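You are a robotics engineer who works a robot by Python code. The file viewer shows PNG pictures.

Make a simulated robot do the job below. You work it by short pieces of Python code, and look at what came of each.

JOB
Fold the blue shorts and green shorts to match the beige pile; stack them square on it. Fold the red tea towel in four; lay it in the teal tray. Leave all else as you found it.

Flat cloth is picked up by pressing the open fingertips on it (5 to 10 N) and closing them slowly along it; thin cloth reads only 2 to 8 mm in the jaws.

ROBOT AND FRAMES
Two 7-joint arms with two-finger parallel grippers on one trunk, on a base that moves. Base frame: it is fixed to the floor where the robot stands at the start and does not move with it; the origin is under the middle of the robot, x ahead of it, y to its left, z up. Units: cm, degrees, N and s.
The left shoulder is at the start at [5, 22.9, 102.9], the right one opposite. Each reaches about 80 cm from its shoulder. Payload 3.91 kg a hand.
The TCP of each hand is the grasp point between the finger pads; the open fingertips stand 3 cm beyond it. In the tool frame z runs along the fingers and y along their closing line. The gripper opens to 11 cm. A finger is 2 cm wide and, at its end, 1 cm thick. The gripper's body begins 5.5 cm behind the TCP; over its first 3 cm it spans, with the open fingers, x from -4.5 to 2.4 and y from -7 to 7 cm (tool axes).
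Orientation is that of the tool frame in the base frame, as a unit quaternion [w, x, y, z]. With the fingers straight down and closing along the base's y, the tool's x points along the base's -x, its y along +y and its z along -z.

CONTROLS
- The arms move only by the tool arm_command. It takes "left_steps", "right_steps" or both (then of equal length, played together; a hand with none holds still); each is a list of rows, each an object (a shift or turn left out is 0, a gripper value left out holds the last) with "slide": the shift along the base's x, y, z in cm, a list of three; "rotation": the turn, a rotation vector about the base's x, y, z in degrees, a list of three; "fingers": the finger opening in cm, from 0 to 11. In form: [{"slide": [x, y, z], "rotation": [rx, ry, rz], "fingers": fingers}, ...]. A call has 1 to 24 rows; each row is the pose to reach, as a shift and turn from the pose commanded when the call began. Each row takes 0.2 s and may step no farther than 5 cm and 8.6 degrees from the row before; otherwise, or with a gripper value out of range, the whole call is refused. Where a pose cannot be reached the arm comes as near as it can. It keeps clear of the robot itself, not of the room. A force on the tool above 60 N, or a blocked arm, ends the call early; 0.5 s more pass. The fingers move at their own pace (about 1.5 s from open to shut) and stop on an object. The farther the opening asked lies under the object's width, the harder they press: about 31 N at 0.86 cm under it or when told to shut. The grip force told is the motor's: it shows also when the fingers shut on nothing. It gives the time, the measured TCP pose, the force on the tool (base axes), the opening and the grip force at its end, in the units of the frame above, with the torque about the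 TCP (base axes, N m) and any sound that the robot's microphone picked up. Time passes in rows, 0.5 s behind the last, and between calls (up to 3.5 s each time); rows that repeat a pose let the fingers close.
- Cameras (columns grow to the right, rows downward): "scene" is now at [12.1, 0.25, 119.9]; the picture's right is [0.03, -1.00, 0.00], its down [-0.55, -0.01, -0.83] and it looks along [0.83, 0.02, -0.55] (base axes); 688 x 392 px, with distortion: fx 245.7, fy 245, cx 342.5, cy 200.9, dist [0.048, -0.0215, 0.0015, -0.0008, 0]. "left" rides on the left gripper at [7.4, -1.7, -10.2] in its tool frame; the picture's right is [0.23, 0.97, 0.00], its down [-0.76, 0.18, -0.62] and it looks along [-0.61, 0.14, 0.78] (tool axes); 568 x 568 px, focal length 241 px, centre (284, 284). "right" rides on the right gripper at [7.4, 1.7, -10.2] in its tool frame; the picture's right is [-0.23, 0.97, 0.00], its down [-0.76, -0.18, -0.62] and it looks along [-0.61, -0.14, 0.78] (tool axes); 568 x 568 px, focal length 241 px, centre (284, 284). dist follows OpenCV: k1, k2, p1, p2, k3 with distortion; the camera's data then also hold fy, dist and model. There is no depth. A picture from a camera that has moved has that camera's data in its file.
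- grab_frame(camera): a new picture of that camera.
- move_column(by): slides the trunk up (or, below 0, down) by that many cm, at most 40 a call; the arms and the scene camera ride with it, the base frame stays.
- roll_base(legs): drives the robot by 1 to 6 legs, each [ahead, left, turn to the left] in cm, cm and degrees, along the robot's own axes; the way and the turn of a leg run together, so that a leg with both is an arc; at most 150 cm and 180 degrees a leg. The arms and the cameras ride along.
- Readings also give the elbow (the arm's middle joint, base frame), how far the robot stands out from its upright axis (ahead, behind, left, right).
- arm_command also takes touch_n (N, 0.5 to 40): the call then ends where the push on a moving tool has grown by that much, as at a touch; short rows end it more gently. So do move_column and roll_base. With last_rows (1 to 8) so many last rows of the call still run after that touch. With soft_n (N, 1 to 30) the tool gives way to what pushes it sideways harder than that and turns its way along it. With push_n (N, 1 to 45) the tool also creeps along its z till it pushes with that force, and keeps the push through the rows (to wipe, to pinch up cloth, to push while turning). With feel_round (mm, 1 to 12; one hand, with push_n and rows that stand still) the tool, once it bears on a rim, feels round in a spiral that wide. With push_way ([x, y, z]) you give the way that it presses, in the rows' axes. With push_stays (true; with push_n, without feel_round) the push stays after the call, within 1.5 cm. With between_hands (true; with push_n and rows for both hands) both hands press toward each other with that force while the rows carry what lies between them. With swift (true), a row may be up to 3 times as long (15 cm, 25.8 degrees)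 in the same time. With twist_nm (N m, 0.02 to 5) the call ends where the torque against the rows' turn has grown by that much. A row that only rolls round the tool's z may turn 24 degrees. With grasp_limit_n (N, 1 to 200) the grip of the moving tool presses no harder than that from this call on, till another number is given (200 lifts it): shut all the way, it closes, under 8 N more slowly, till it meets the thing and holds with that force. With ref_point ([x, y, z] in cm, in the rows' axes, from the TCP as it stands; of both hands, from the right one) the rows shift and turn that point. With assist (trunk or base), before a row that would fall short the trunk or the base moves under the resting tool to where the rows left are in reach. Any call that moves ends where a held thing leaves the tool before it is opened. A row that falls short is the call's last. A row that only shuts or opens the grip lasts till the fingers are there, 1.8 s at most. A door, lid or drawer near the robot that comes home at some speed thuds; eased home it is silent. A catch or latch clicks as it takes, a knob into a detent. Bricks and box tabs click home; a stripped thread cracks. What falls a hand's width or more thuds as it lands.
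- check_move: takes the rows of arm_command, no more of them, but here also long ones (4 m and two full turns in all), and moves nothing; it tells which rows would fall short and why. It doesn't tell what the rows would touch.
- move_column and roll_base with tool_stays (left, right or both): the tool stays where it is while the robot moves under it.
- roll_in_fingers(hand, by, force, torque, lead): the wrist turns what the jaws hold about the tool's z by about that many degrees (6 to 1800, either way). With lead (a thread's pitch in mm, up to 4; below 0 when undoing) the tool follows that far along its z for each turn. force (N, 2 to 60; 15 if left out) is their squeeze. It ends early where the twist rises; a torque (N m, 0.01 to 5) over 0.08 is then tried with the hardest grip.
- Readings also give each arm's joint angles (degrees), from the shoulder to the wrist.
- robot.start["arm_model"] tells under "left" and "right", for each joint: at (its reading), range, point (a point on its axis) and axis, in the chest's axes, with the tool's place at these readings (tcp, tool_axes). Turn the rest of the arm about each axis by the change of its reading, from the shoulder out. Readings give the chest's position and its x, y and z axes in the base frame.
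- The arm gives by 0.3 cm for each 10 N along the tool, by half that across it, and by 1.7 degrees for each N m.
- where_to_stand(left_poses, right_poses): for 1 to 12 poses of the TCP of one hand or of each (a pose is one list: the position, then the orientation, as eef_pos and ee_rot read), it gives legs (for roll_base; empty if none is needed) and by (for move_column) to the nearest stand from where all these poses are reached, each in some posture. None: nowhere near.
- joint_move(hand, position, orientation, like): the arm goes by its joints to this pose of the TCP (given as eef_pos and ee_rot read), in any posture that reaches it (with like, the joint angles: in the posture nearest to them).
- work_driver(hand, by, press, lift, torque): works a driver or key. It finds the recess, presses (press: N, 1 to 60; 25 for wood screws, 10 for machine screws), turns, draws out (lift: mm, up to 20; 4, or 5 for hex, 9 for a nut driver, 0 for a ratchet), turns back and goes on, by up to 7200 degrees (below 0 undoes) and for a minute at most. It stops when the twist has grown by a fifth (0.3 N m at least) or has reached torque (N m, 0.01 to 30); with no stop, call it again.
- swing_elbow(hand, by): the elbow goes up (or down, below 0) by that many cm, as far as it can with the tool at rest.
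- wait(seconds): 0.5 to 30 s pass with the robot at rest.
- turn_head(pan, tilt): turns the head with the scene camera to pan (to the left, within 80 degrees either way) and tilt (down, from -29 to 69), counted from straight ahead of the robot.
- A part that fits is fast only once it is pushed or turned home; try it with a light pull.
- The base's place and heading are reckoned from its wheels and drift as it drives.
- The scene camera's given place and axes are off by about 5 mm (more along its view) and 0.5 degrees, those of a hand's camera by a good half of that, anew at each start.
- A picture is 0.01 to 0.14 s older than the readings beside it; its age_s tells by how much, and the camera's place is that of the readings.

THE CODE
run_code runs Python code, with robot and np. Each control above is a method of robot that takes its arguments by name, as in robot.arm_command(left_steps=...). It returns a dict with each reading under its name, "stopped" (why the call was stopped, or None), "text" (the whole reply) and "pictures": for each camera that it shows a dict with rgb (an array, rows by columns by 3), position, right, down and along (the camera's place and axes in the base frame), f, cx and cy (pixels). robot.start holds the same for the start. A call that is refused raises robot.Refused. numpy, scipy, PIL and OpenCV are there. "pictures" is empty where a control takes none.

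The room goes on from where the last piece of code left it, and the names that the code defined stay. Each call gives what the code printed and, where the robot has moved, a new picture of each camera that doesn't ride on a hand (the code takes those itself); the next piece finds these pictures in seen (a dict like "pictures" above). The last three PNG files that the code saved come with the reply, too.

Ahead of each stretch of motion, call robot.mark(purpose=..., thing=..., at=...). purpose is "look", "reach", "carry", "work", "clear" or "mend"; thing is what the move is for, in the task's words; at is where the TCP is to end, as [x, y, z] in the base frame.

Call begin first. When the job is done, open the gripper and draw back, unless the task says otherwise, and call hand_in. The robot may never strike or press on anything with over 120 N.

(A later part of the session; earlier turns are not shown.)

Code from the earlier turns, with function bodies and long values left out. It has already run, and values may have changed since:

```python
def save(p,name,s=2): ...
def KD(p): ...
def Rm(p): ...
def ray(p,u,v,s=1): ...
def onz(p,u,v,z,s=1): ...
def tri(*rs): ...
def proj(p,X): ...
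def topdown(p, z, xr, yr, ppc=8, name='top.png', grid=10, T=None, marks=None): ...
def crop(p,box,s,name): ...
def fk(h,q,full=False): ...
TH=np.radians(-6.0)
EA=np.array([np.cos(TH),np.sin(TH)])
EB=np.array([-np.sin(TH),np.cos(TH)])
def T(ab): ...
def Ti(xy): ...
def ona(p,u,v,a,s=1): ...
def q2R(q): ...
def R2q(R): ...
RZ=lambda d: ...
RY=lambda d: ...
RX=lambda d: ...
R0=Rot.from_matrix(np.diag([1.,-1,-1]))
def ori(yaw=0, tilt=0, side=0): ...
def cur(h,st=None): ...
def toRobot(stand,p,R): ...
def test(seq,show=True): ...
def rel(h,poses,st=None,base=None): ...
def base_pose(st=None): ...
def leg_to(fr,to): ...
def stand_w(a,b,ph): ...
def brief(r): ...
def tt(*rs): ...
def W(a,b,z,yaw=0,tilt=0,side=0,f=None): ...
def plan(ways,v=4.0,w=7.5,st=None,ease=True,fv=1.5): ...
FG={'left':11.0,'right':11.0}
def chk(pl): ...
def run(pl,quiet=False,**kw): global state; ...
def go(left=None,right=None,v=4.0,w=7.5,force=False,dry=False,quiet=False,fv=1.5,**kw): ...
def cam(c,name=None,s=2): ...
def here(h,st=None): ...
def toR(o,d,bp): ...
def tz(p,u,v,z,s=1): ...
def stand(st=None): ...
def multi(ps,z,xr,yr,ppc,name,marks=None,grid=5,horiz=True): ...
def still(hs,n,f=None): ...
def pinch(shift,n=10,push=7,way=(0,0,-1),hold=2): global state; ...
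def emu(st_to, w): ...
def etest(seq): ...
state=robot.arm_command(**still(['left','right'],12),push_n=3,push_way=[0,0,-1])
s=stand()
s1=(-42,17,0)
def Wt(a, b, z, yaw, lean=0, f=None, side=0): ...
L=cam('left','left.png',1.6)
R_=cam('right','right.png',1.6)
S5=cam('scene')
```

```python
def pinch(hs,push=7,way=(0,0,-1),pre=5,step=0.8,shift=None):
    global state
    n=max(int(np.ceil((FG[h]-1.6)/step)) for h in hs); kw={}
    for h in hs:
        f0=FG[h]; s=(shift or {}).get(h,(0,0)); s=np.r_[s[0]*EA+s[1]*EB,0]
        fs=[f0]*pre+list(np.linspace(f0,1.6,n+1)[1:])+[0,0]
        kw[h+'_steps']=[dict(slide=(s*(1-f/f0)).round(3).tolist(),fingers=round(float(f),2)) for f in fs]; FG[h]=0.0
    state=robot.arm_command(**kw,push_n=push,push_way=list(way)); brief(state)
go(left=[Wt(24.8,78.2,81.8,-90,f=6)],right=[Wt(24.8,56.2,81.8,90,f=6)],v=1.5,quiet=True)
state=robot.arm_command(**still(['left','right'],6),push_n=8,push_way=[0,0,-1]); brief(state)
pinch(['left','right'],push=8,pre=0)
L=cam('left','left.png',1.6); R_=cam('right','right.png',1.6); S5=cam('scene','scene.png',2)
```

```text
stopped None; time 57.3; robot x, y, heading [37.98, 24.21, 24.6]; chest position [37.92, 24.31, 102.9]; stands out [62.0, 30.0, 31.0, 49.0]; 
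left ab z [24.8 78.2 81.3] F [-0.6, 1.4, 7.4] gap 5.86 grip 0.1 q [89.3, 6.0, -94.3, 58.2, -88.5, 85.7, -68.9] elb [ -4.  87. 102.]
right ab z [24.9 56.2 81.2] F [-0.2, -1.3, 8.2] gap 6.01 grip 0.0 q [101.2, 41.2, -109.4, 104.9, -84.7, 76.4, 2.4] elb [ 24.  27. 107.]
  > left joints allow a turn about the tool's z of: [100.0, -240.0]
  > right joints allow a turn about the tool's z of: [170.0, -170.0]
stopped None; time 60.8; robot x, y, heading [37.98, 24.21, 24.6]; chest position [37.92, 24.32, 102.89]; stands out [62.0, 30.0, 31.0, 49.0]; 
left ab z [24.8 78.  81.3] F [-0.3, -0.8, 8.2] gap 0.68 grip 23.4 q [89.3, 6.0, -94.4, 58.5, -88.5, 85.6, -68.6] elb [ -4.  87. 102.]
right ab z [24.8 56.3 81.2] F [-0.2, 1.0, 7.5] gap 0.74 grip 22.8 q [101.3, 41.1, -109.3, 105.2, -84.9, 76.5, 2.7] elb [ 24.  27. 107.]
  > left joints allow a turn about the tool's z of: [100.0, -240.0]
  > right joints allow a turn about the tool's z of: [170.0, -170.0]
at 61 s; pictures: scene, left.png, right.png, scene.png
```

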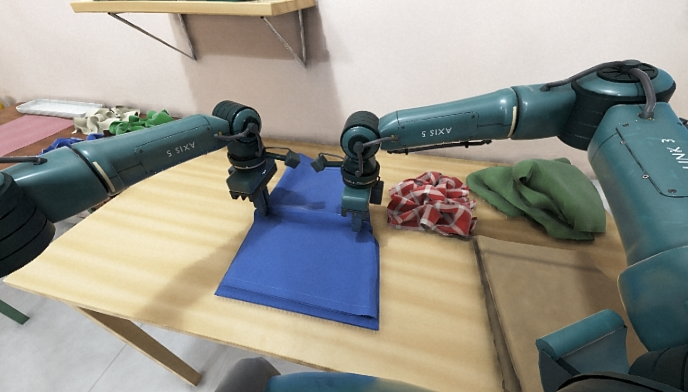

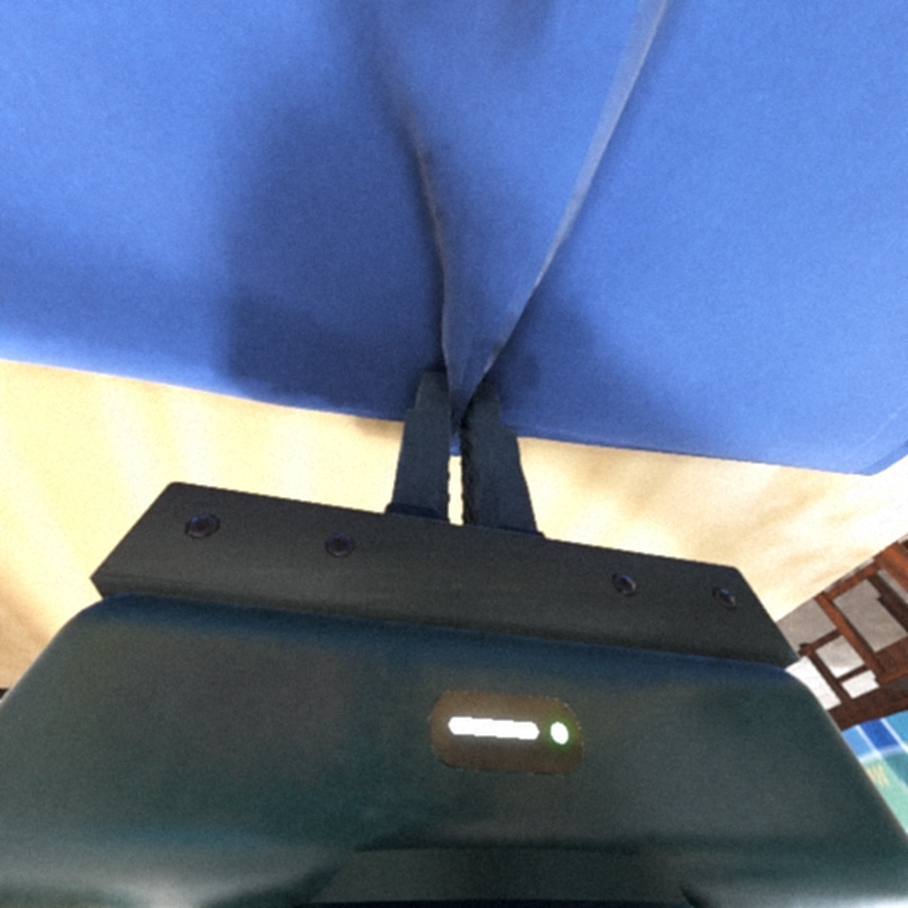

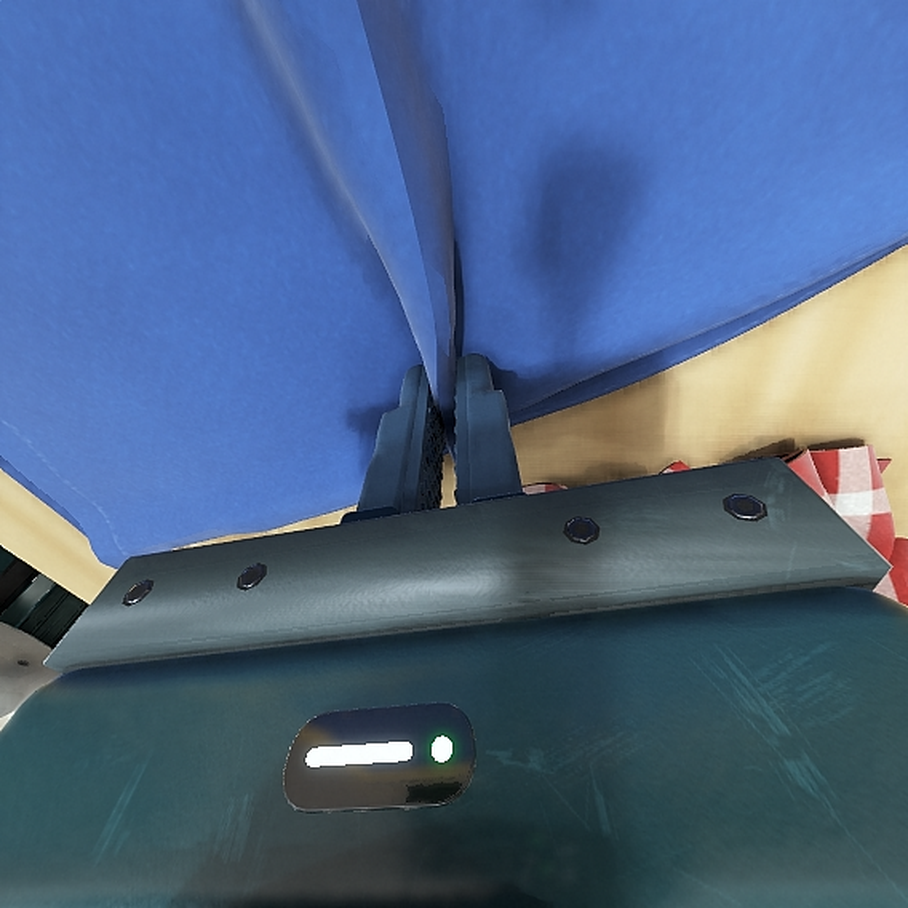

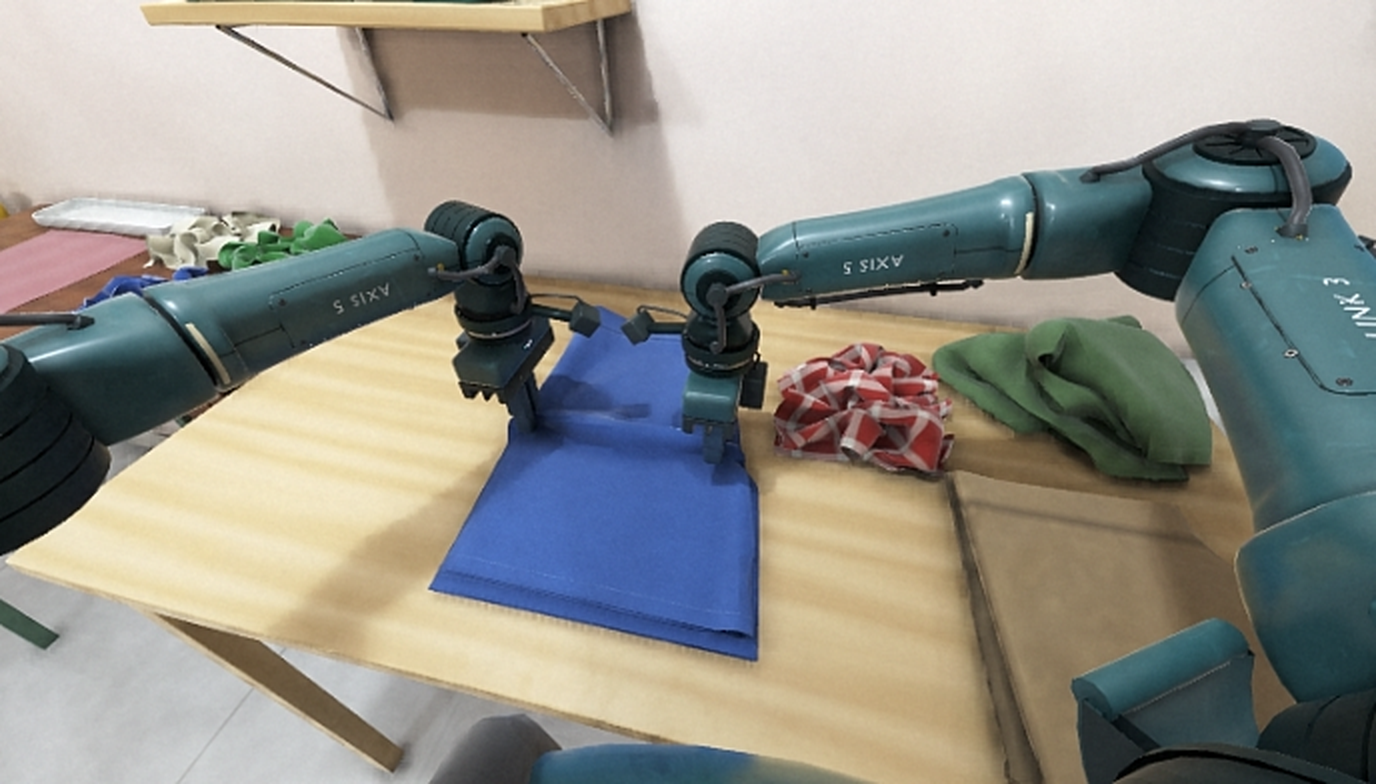

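```python
robot.mark(purpose='work',thing='blue shorts',at=[*T([20,72]),110])
go(left=[Wt(24.8,78.2,90.5,-90,4,f=0)],right=[Wt(24.8,56.1,90.5,90,4,f=0)],v=2)
L=cam('left','left.png',1.6); R_=cam('right','right.png',1.6); S5=cam('scene'); crop(S5,(180,120,420,350),5,'c1.png')
```

```text
stopped None; time 62.3; robot x, y, heading [37.98, 24.21, 24.6]; chest position [38.02, 24.35, 102.86]; stands out [62.0, 30.0, 32.0, 49.0]; 
left ab z [24.8 78.2 90.1] F [-0.3, -3.4, -0.6] gap 0.47 grip 31.0 q [97.1, 8.5, -90.0, 62.1, -85.4, 90.7, -67.1] elb [ -5.  88. 107.]
right ab z [24.9 56.1 90.1] F [0.3, 3.8, -1.0] gap 0.74 grip 22.7 q [110.2, 42.2, -103.8, 106.9, -79.7, 86.0, 3.5] elb [ 23.  26. 111.]
  > left joints allow a turn about the tool's z of: [100.0, -240.0]
  > right joints allow a turn about the tool's z of: [170.0, -170.0]
at 62 s; pictures: scene, left.png, right.png, c1.png
```

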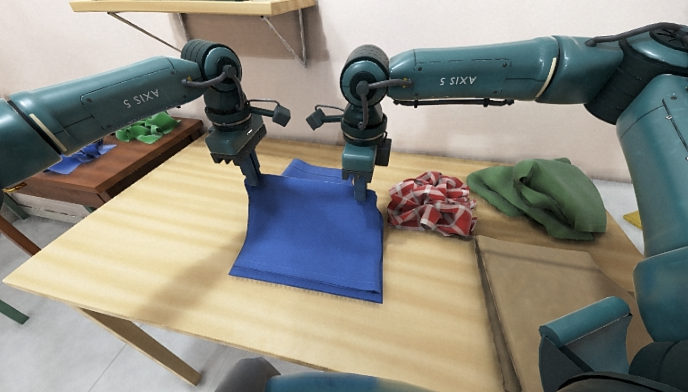

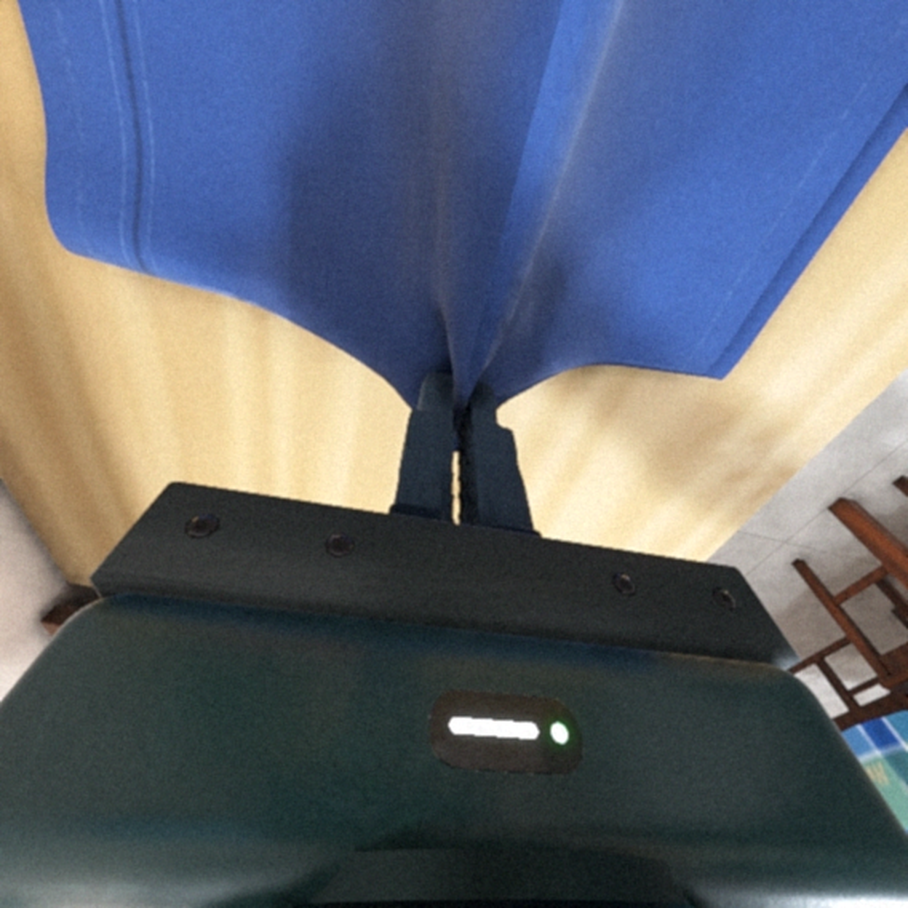

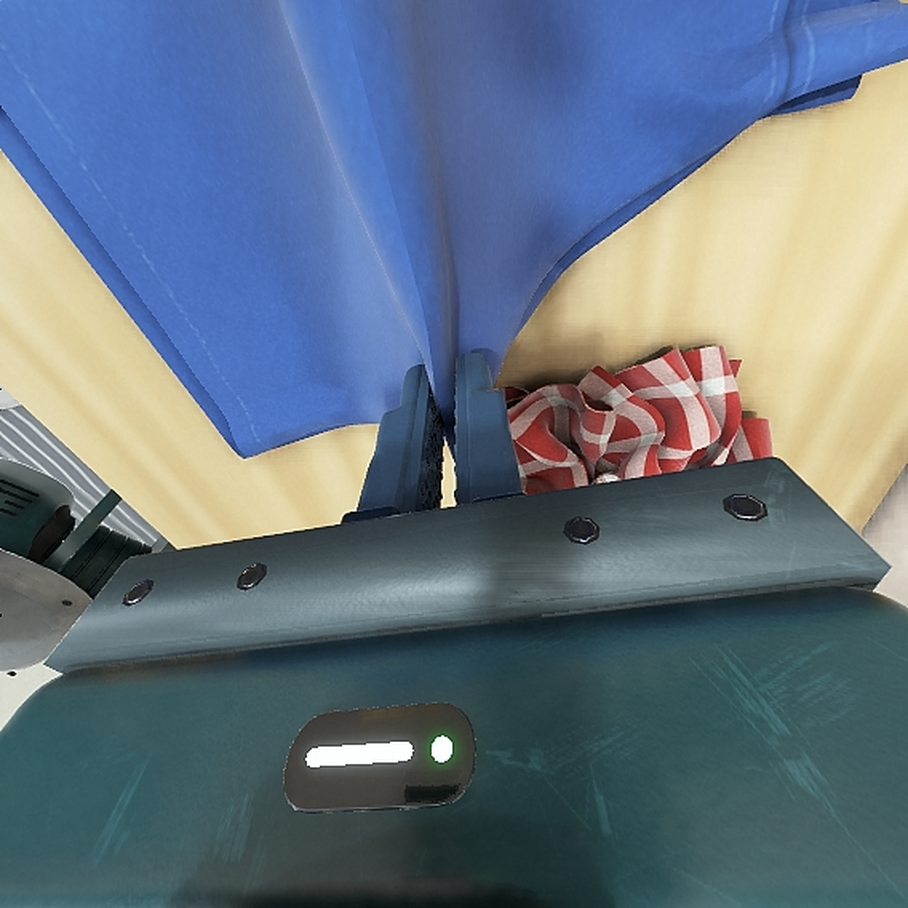

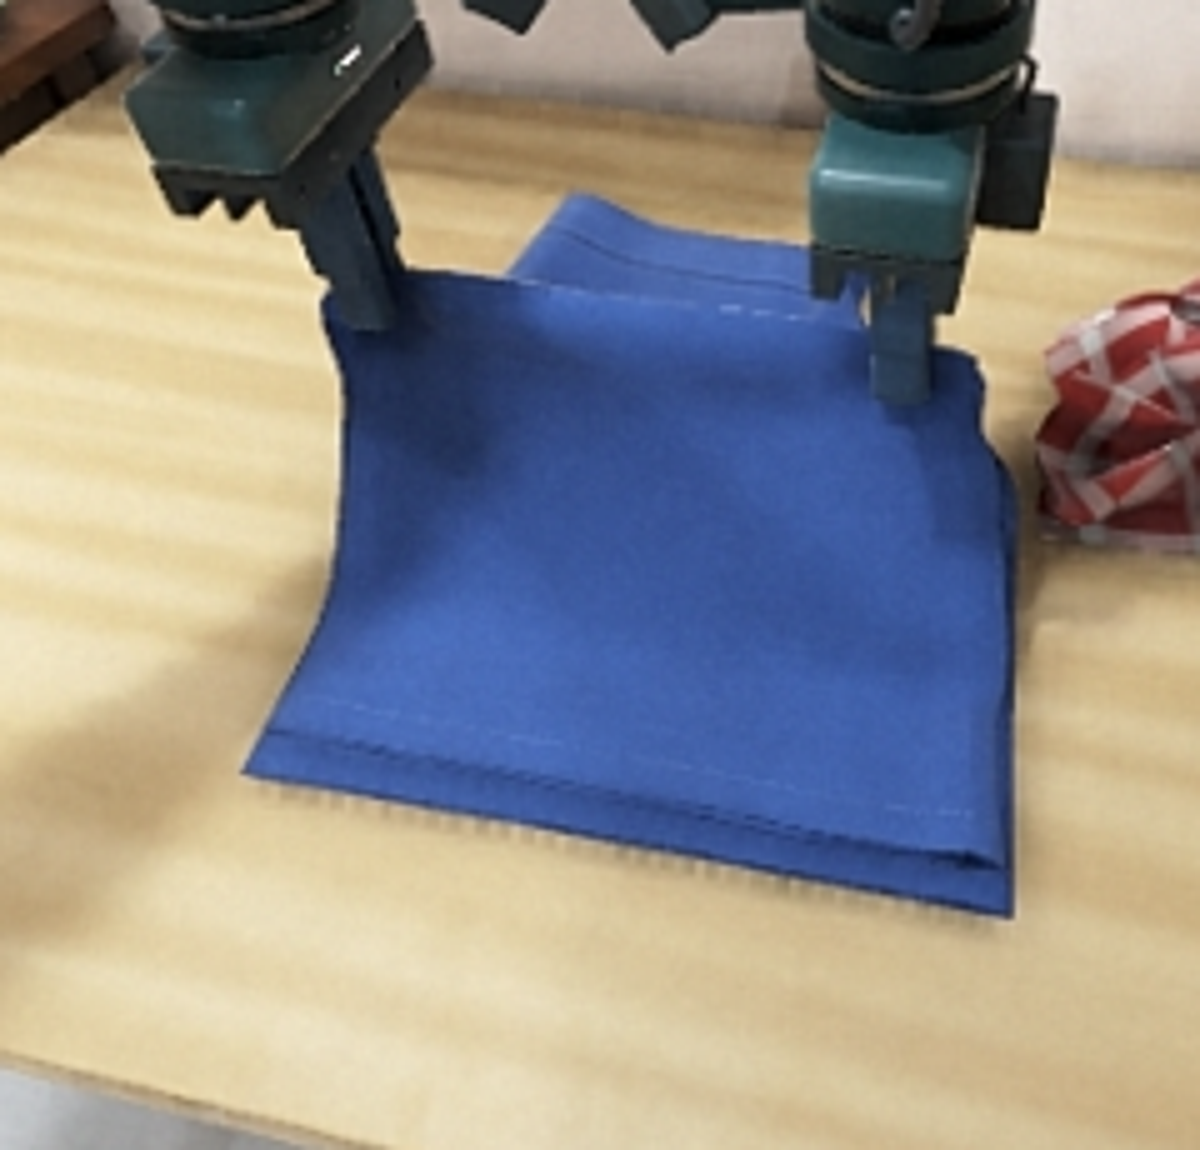

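```python
def Wr(x,y,z,yaw,lean=0,f=None,side=0,st=None):
    b=base_pose(st); Rb=RZ(b[2])
    return (Rb.apply([x,y,z])+[b[0],b[1],0],Rb*RX(side)*RY(-lean)*RZ(yaw)*R0,f)
def inR(h,st=None):
    b=base_pose(st); p,R=cur(h,st); return RZ(-b[2]).apply(p-[b[0],b[1],0])
HW=10.9
go(left=[Wt(24,78,99,-90,12,f=0),Wt(21,78,107,-90,24,f=0),Wr(49,HW,110.5,-90,30,f=0)],right=[Wt(24,56.2,99,90,12,f=0),Wt(21,56.2,107,90,24,f=0),Wr(49,-HW,110.5,90,30,f=0)],v=2.5,w=5)
L=cam('left','left.png',1.6); R_=cam('right','right.png',1.6); S5=cam('scene','scene.png',2)
```

```text
stopped None; time 66.0; robot x, y, heading [37.98, 24.21, 24.6]; chest position [38.02, 24.35, 102.95]; stands out [52.0, 30.0, 43.0, 43.0]; 
left ab z [ 14.3  82.2 110.5] F [0.4, -1.5, -0.4] gap 0.47 grip 31.2 q [118.7, 30.2, -82.0, 95.8, -90.3, 97.6, -24.5] elb [-16.  95. 117.]
right ab z [ 25.4  63.5 110.4] F [-0.8, 2.1, -1.1] gap 0.71 grip 22.3 q [127.0, 31.5, -92.8, 96.5, -84.0, 90.6, -24.6] elb [ 20.  30. 119.]
  > left joints allow a turn about the tool's z of: [140.0, -190.0]
  > right joints allow a turn about the tool's z of: [200.0, -140.0]
at 67 s; pictures: scene, left.png, right.png, scene.png
```

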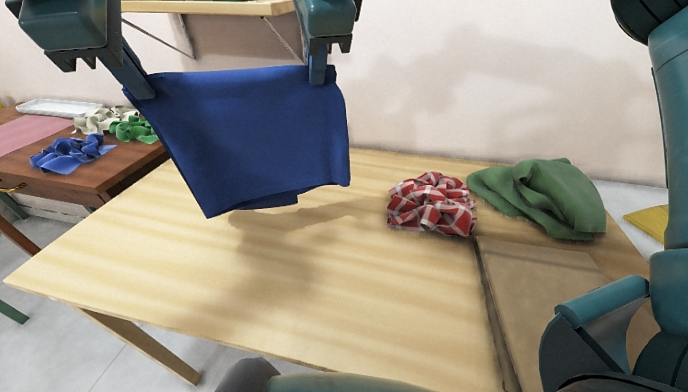

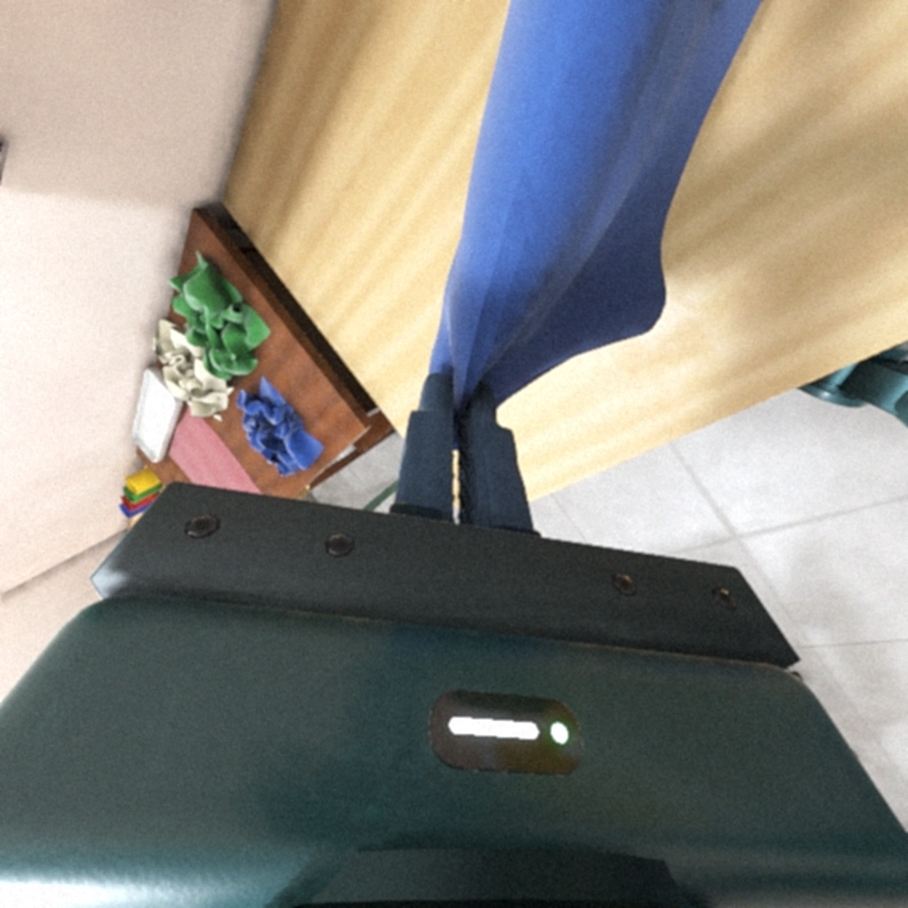

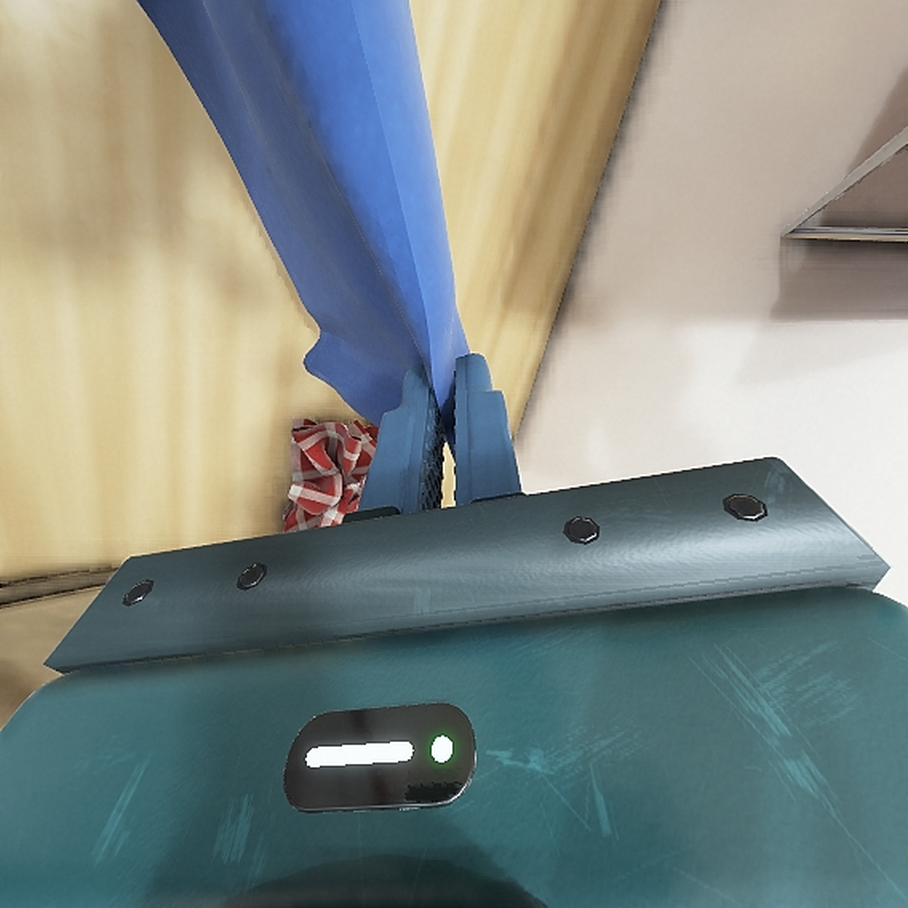

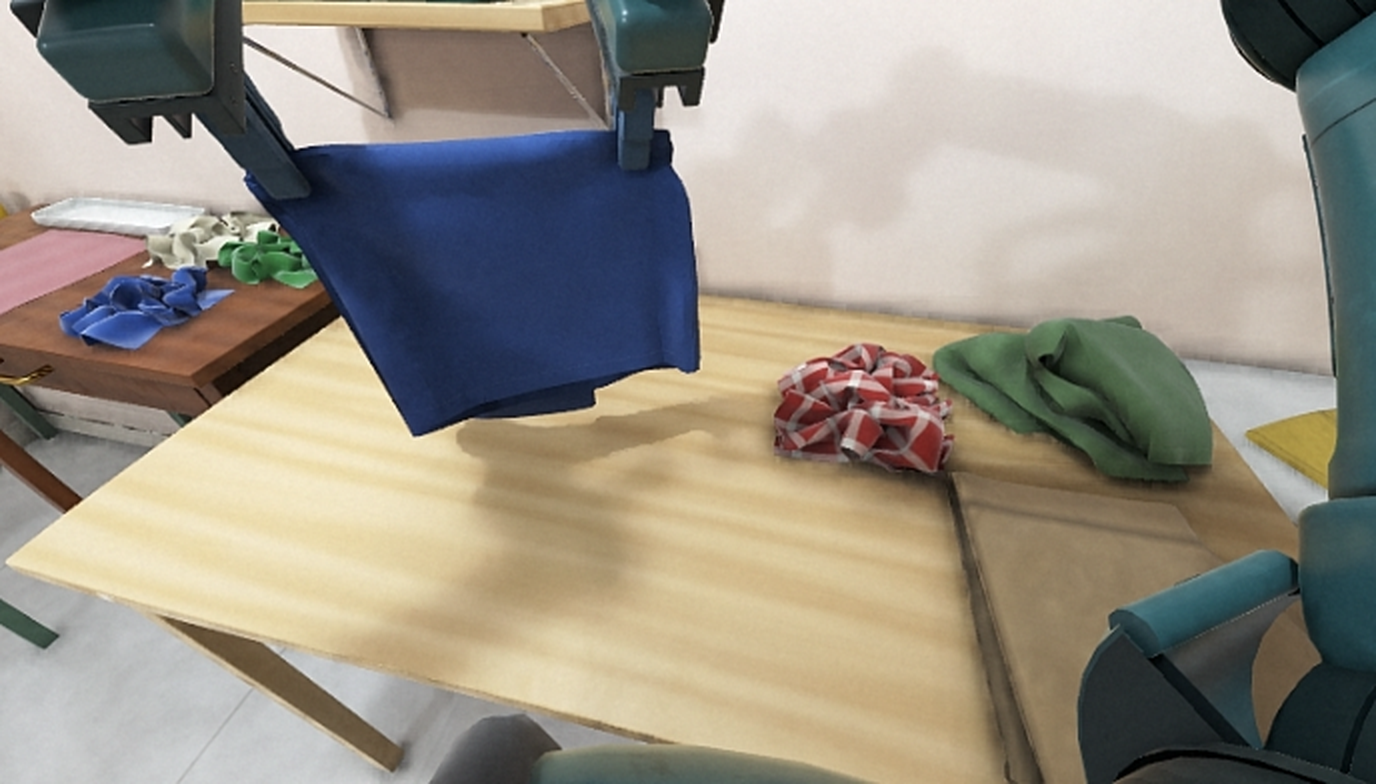

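```python
robot.mark(purpose='carry',thing='blue shorts',at=[*T([3,28]),85])
state=robot.roll_base(legs=[leg_to(base_pose(),stand_w(-41,18,0))]); 
state=robot.turn_head(pan=0,tilt=42); brief(state); print(stand())
L=cam('left','left.png',1.6); R_=cam('right','right.png',1.6); S5=cam('scene')
multi([S5,L,R_],80.8,(-8,42),(-6,40),11,'top.png',[here('left'),here('right')])
```

```text
stopped None; time 71.7; robot x, y, heading [16.97, -3.34, -5.0]; chest position [16.78, -3.42, 102.96]; stands out [52.0, 30.0, 43.0, 44.0]; 
left ab z [  8.3  29.7 110.5] F [-0.3, -1.9, -0.5] gap 0.47 grip 31.4 q [118.6, 30.2, -82.0, 95.8, -90.4, 97.6, -24.4] elb [-12.  55. 116.]
right ab z [  8.5   7.8 110.4] F [0.4, 2.4, -1.3] gap 0.71 grip 22.0 q [126.9, 31.8, -92.7, 96.8, -84.0, 90.5, -24.8] elb [-13. -19. 119.]
[-40.3578285   18.24138643   1.        ]
at 73 s; pictures: scene, left.png, right.png, top.png
```

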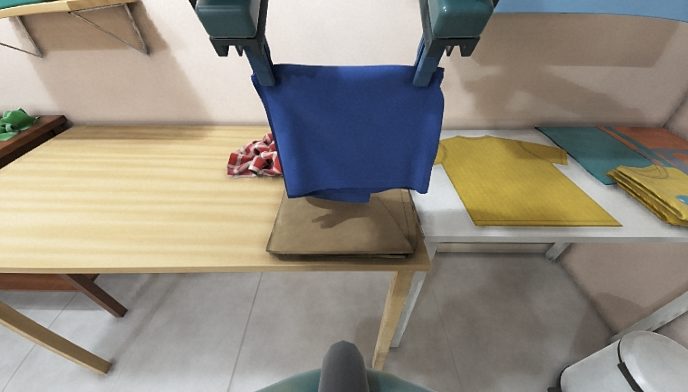

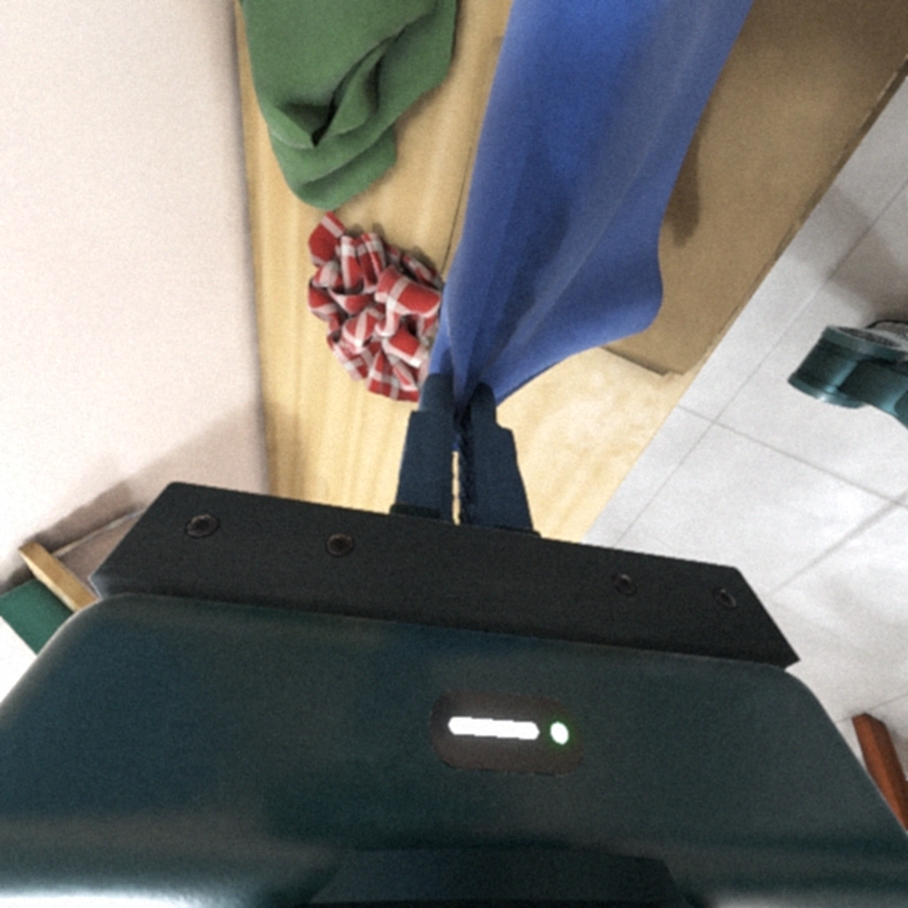

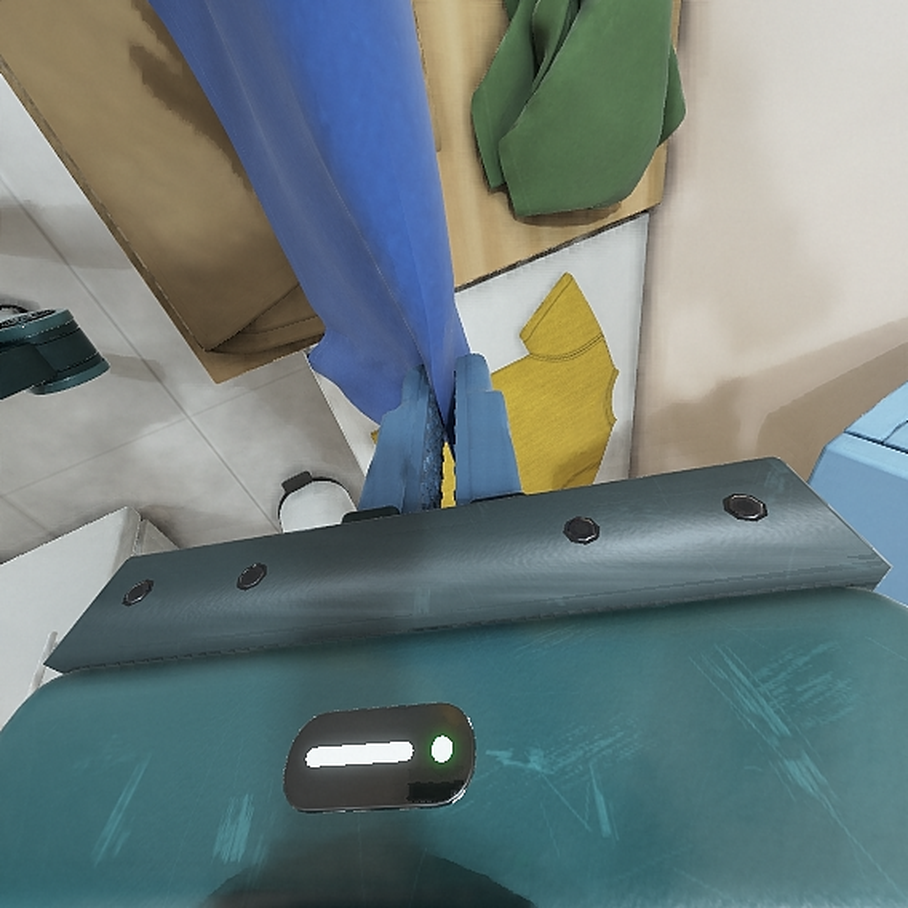

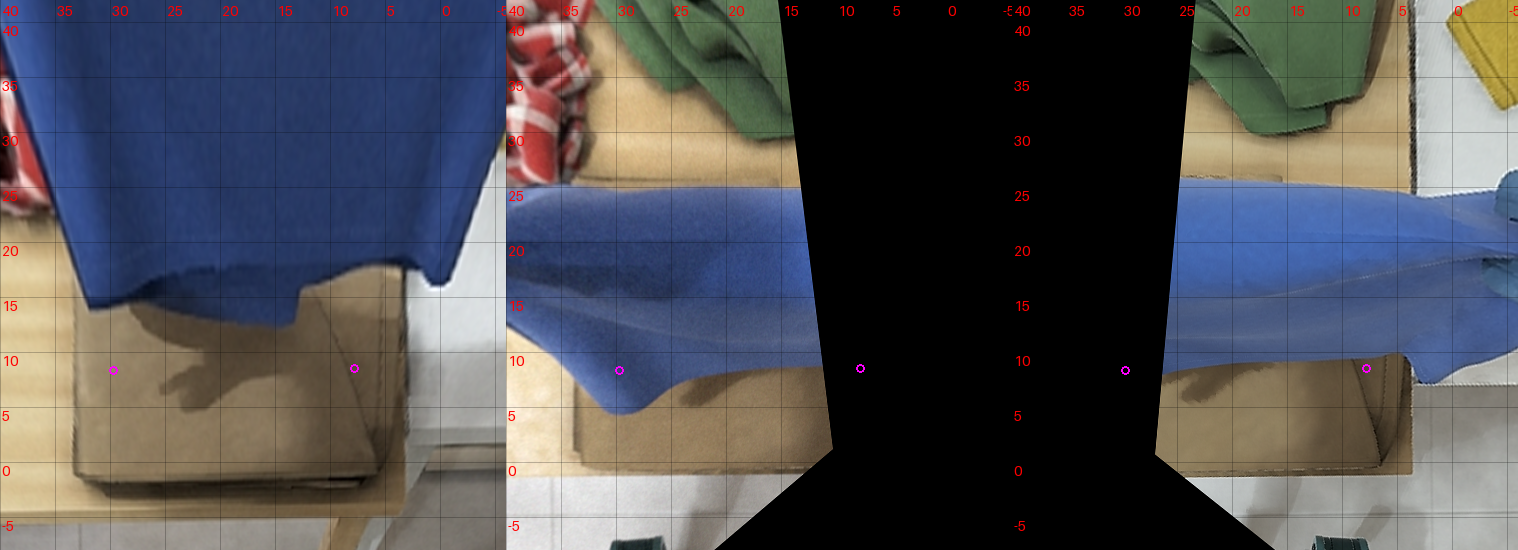

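```python
def tip(a,b,z,yaw,lean,f=None):
    l=np.radians(lean); return Wt(a-3*np.sin(l),b,z+3*np.cos(l),yaw,lean,f)
def both(path,bl,br,f=0,yl=-90,yr=90): return dict(left=[tip(a,bl,z,yl,l,f) for a,z,l in path],right=[tip(a,br,z,yr,l,f) for a,z,l in path])
BL,BR=30.7,8.9
go(**both([(29,107,35),(24,102,38),(17,97,42),(10,90.5,46),(2.4,82.6,50)],BL,BR),dry=True)
go(**both([(29,107,35)],BL,BR),v=2.2,quiet=True)
go(**both([(24,102.2,38),(17,97,42)],BL,BR),v=1.6)
L=cam('left','left.png',1.6); R_=cam('right','right.png',1.6); S5=cam('scene'); crop(S5,(230,90,460,280),5,'c1.png')
```

```text
CHECK 23 every row is in reach
stopped None; time 79.4; robot x, y, heading [16.97, -3.34, -5.0]; chest position [16.78, -3.42, 102.98]; stands out [59.0, 30.0, 45.0, 44.0]; 
left ab z [15.  30.7 99.2] F [-0.2, -1.5, 0.1] gap 0.47 grip 31.1 q [105.7, 34.8, -90.6, 103.2, -114.5, 79.4, -20.2] elb [-11.  58. 110.]
right ab z [15.   8.9 99.3] F [0.8, 2.3, -0.9] gap 0.71 grip 21.9 q [115.7, 31.3, -102.7, 103.2, -109.4, 73.8, -12.7] elb [-10. -19. 115.]
  > left joints allow a turn about the tool's z of: [160.0, -230.0]
  > right joints allow a turn about the tool's z of: [220.0, -160.0]
at 80 s; pictures: scene, left.png, right.png, c1.png
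```

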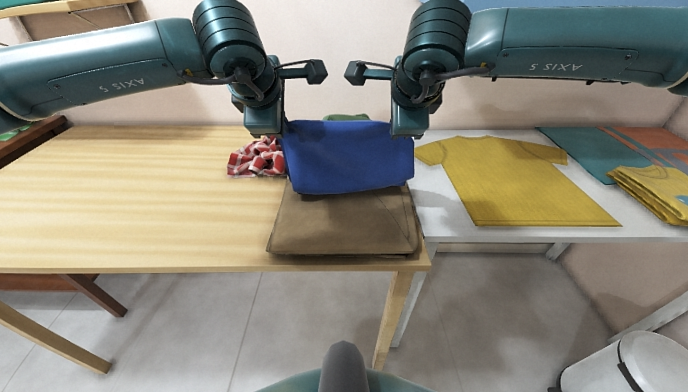

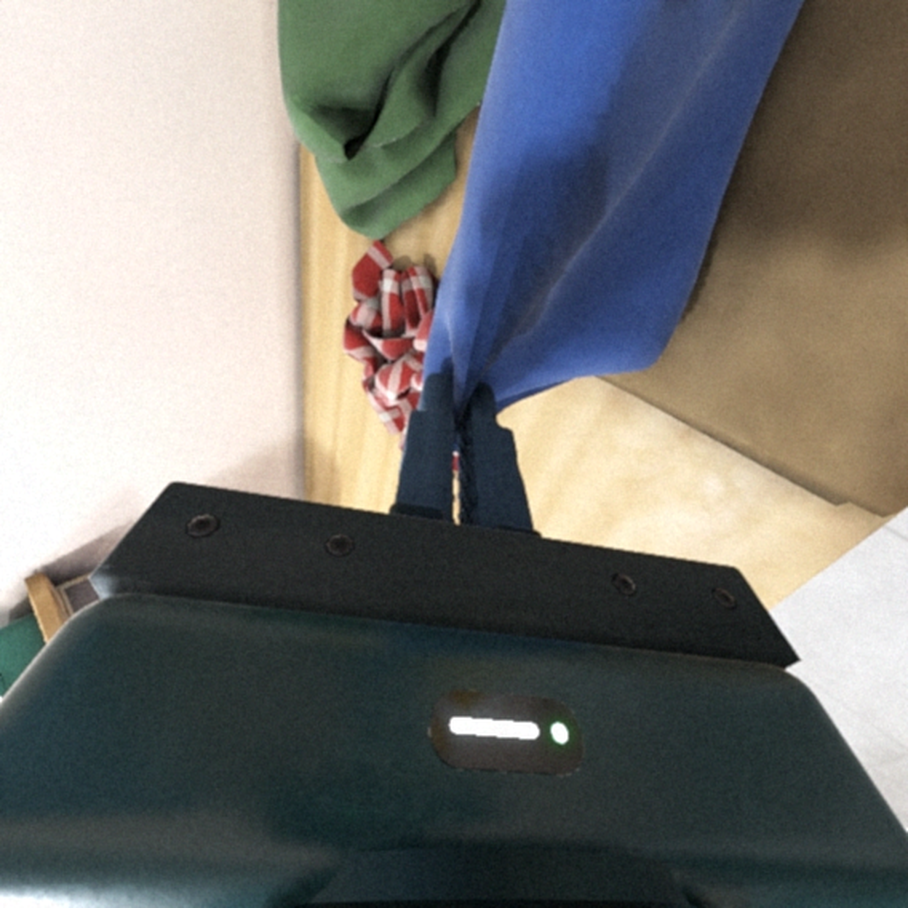

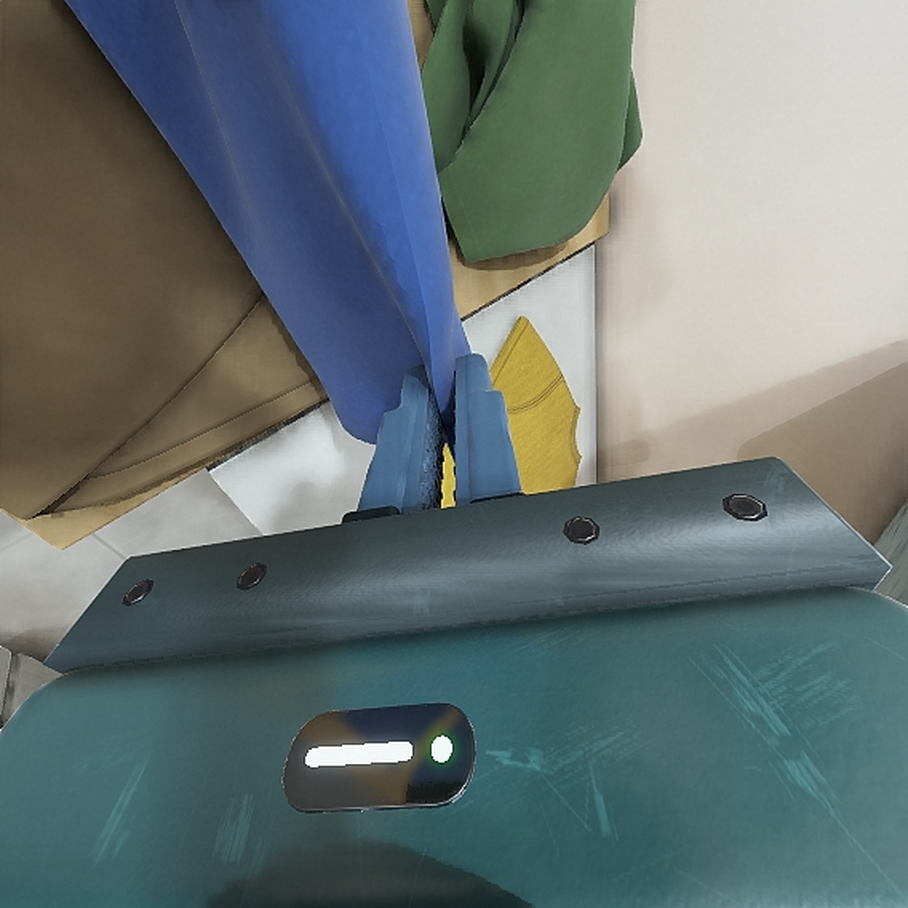

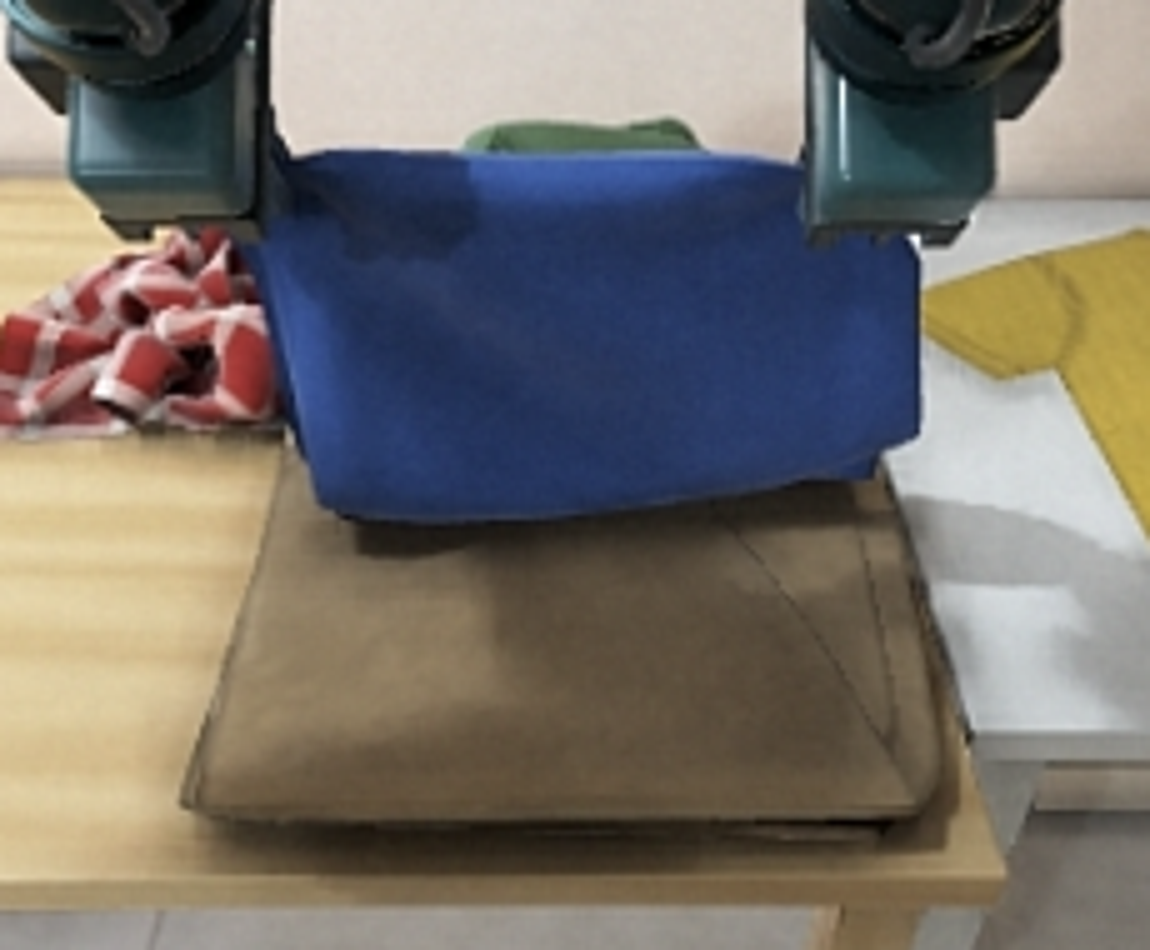

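```python
go(**both([(10,90.7,46),(2.4,82.8,50)],BL,BR),v=1.6)
L=cam('left','left.png',1.6); R_=cam('right','right.png',1.6); S5=cam('scene'); crop(S5,(230,110,460,300),5,'c1.png')
```

```text
stopped None; time 83.5; robot x, y, heading [16.97, -3.34, -5.0]; chest position [16.77, -3.43, 102.96]; stands out [44.0, 30.0, 48.0, 43.0]; 
left ab z [ 0.  30.7 84.8] F [0.4, -0.6, 1.5] gap 0.47 grip 30.6 q [92.4, 39.7, -107.4, 140.1, -150.2, 90.0, 15.2] elb [-11.  60. 103.]
right ab z [ 0.   8.9 84.7] F [1.1, 1.3, 0.1] gap 0.71 grip 21.7 q [103.1, 29.7, -117.0, 138.4, -144.1, 89.2, 28.1] elb [ -8. -18. 108.]
  > left joints allow a turn about the tool's z of: [230.0, -180.0]
  > right joints allow a turn about the tool's z of: [180.0, -230.0]
at 84 s; pictures: scene, left.png, right.png, c1.png
```

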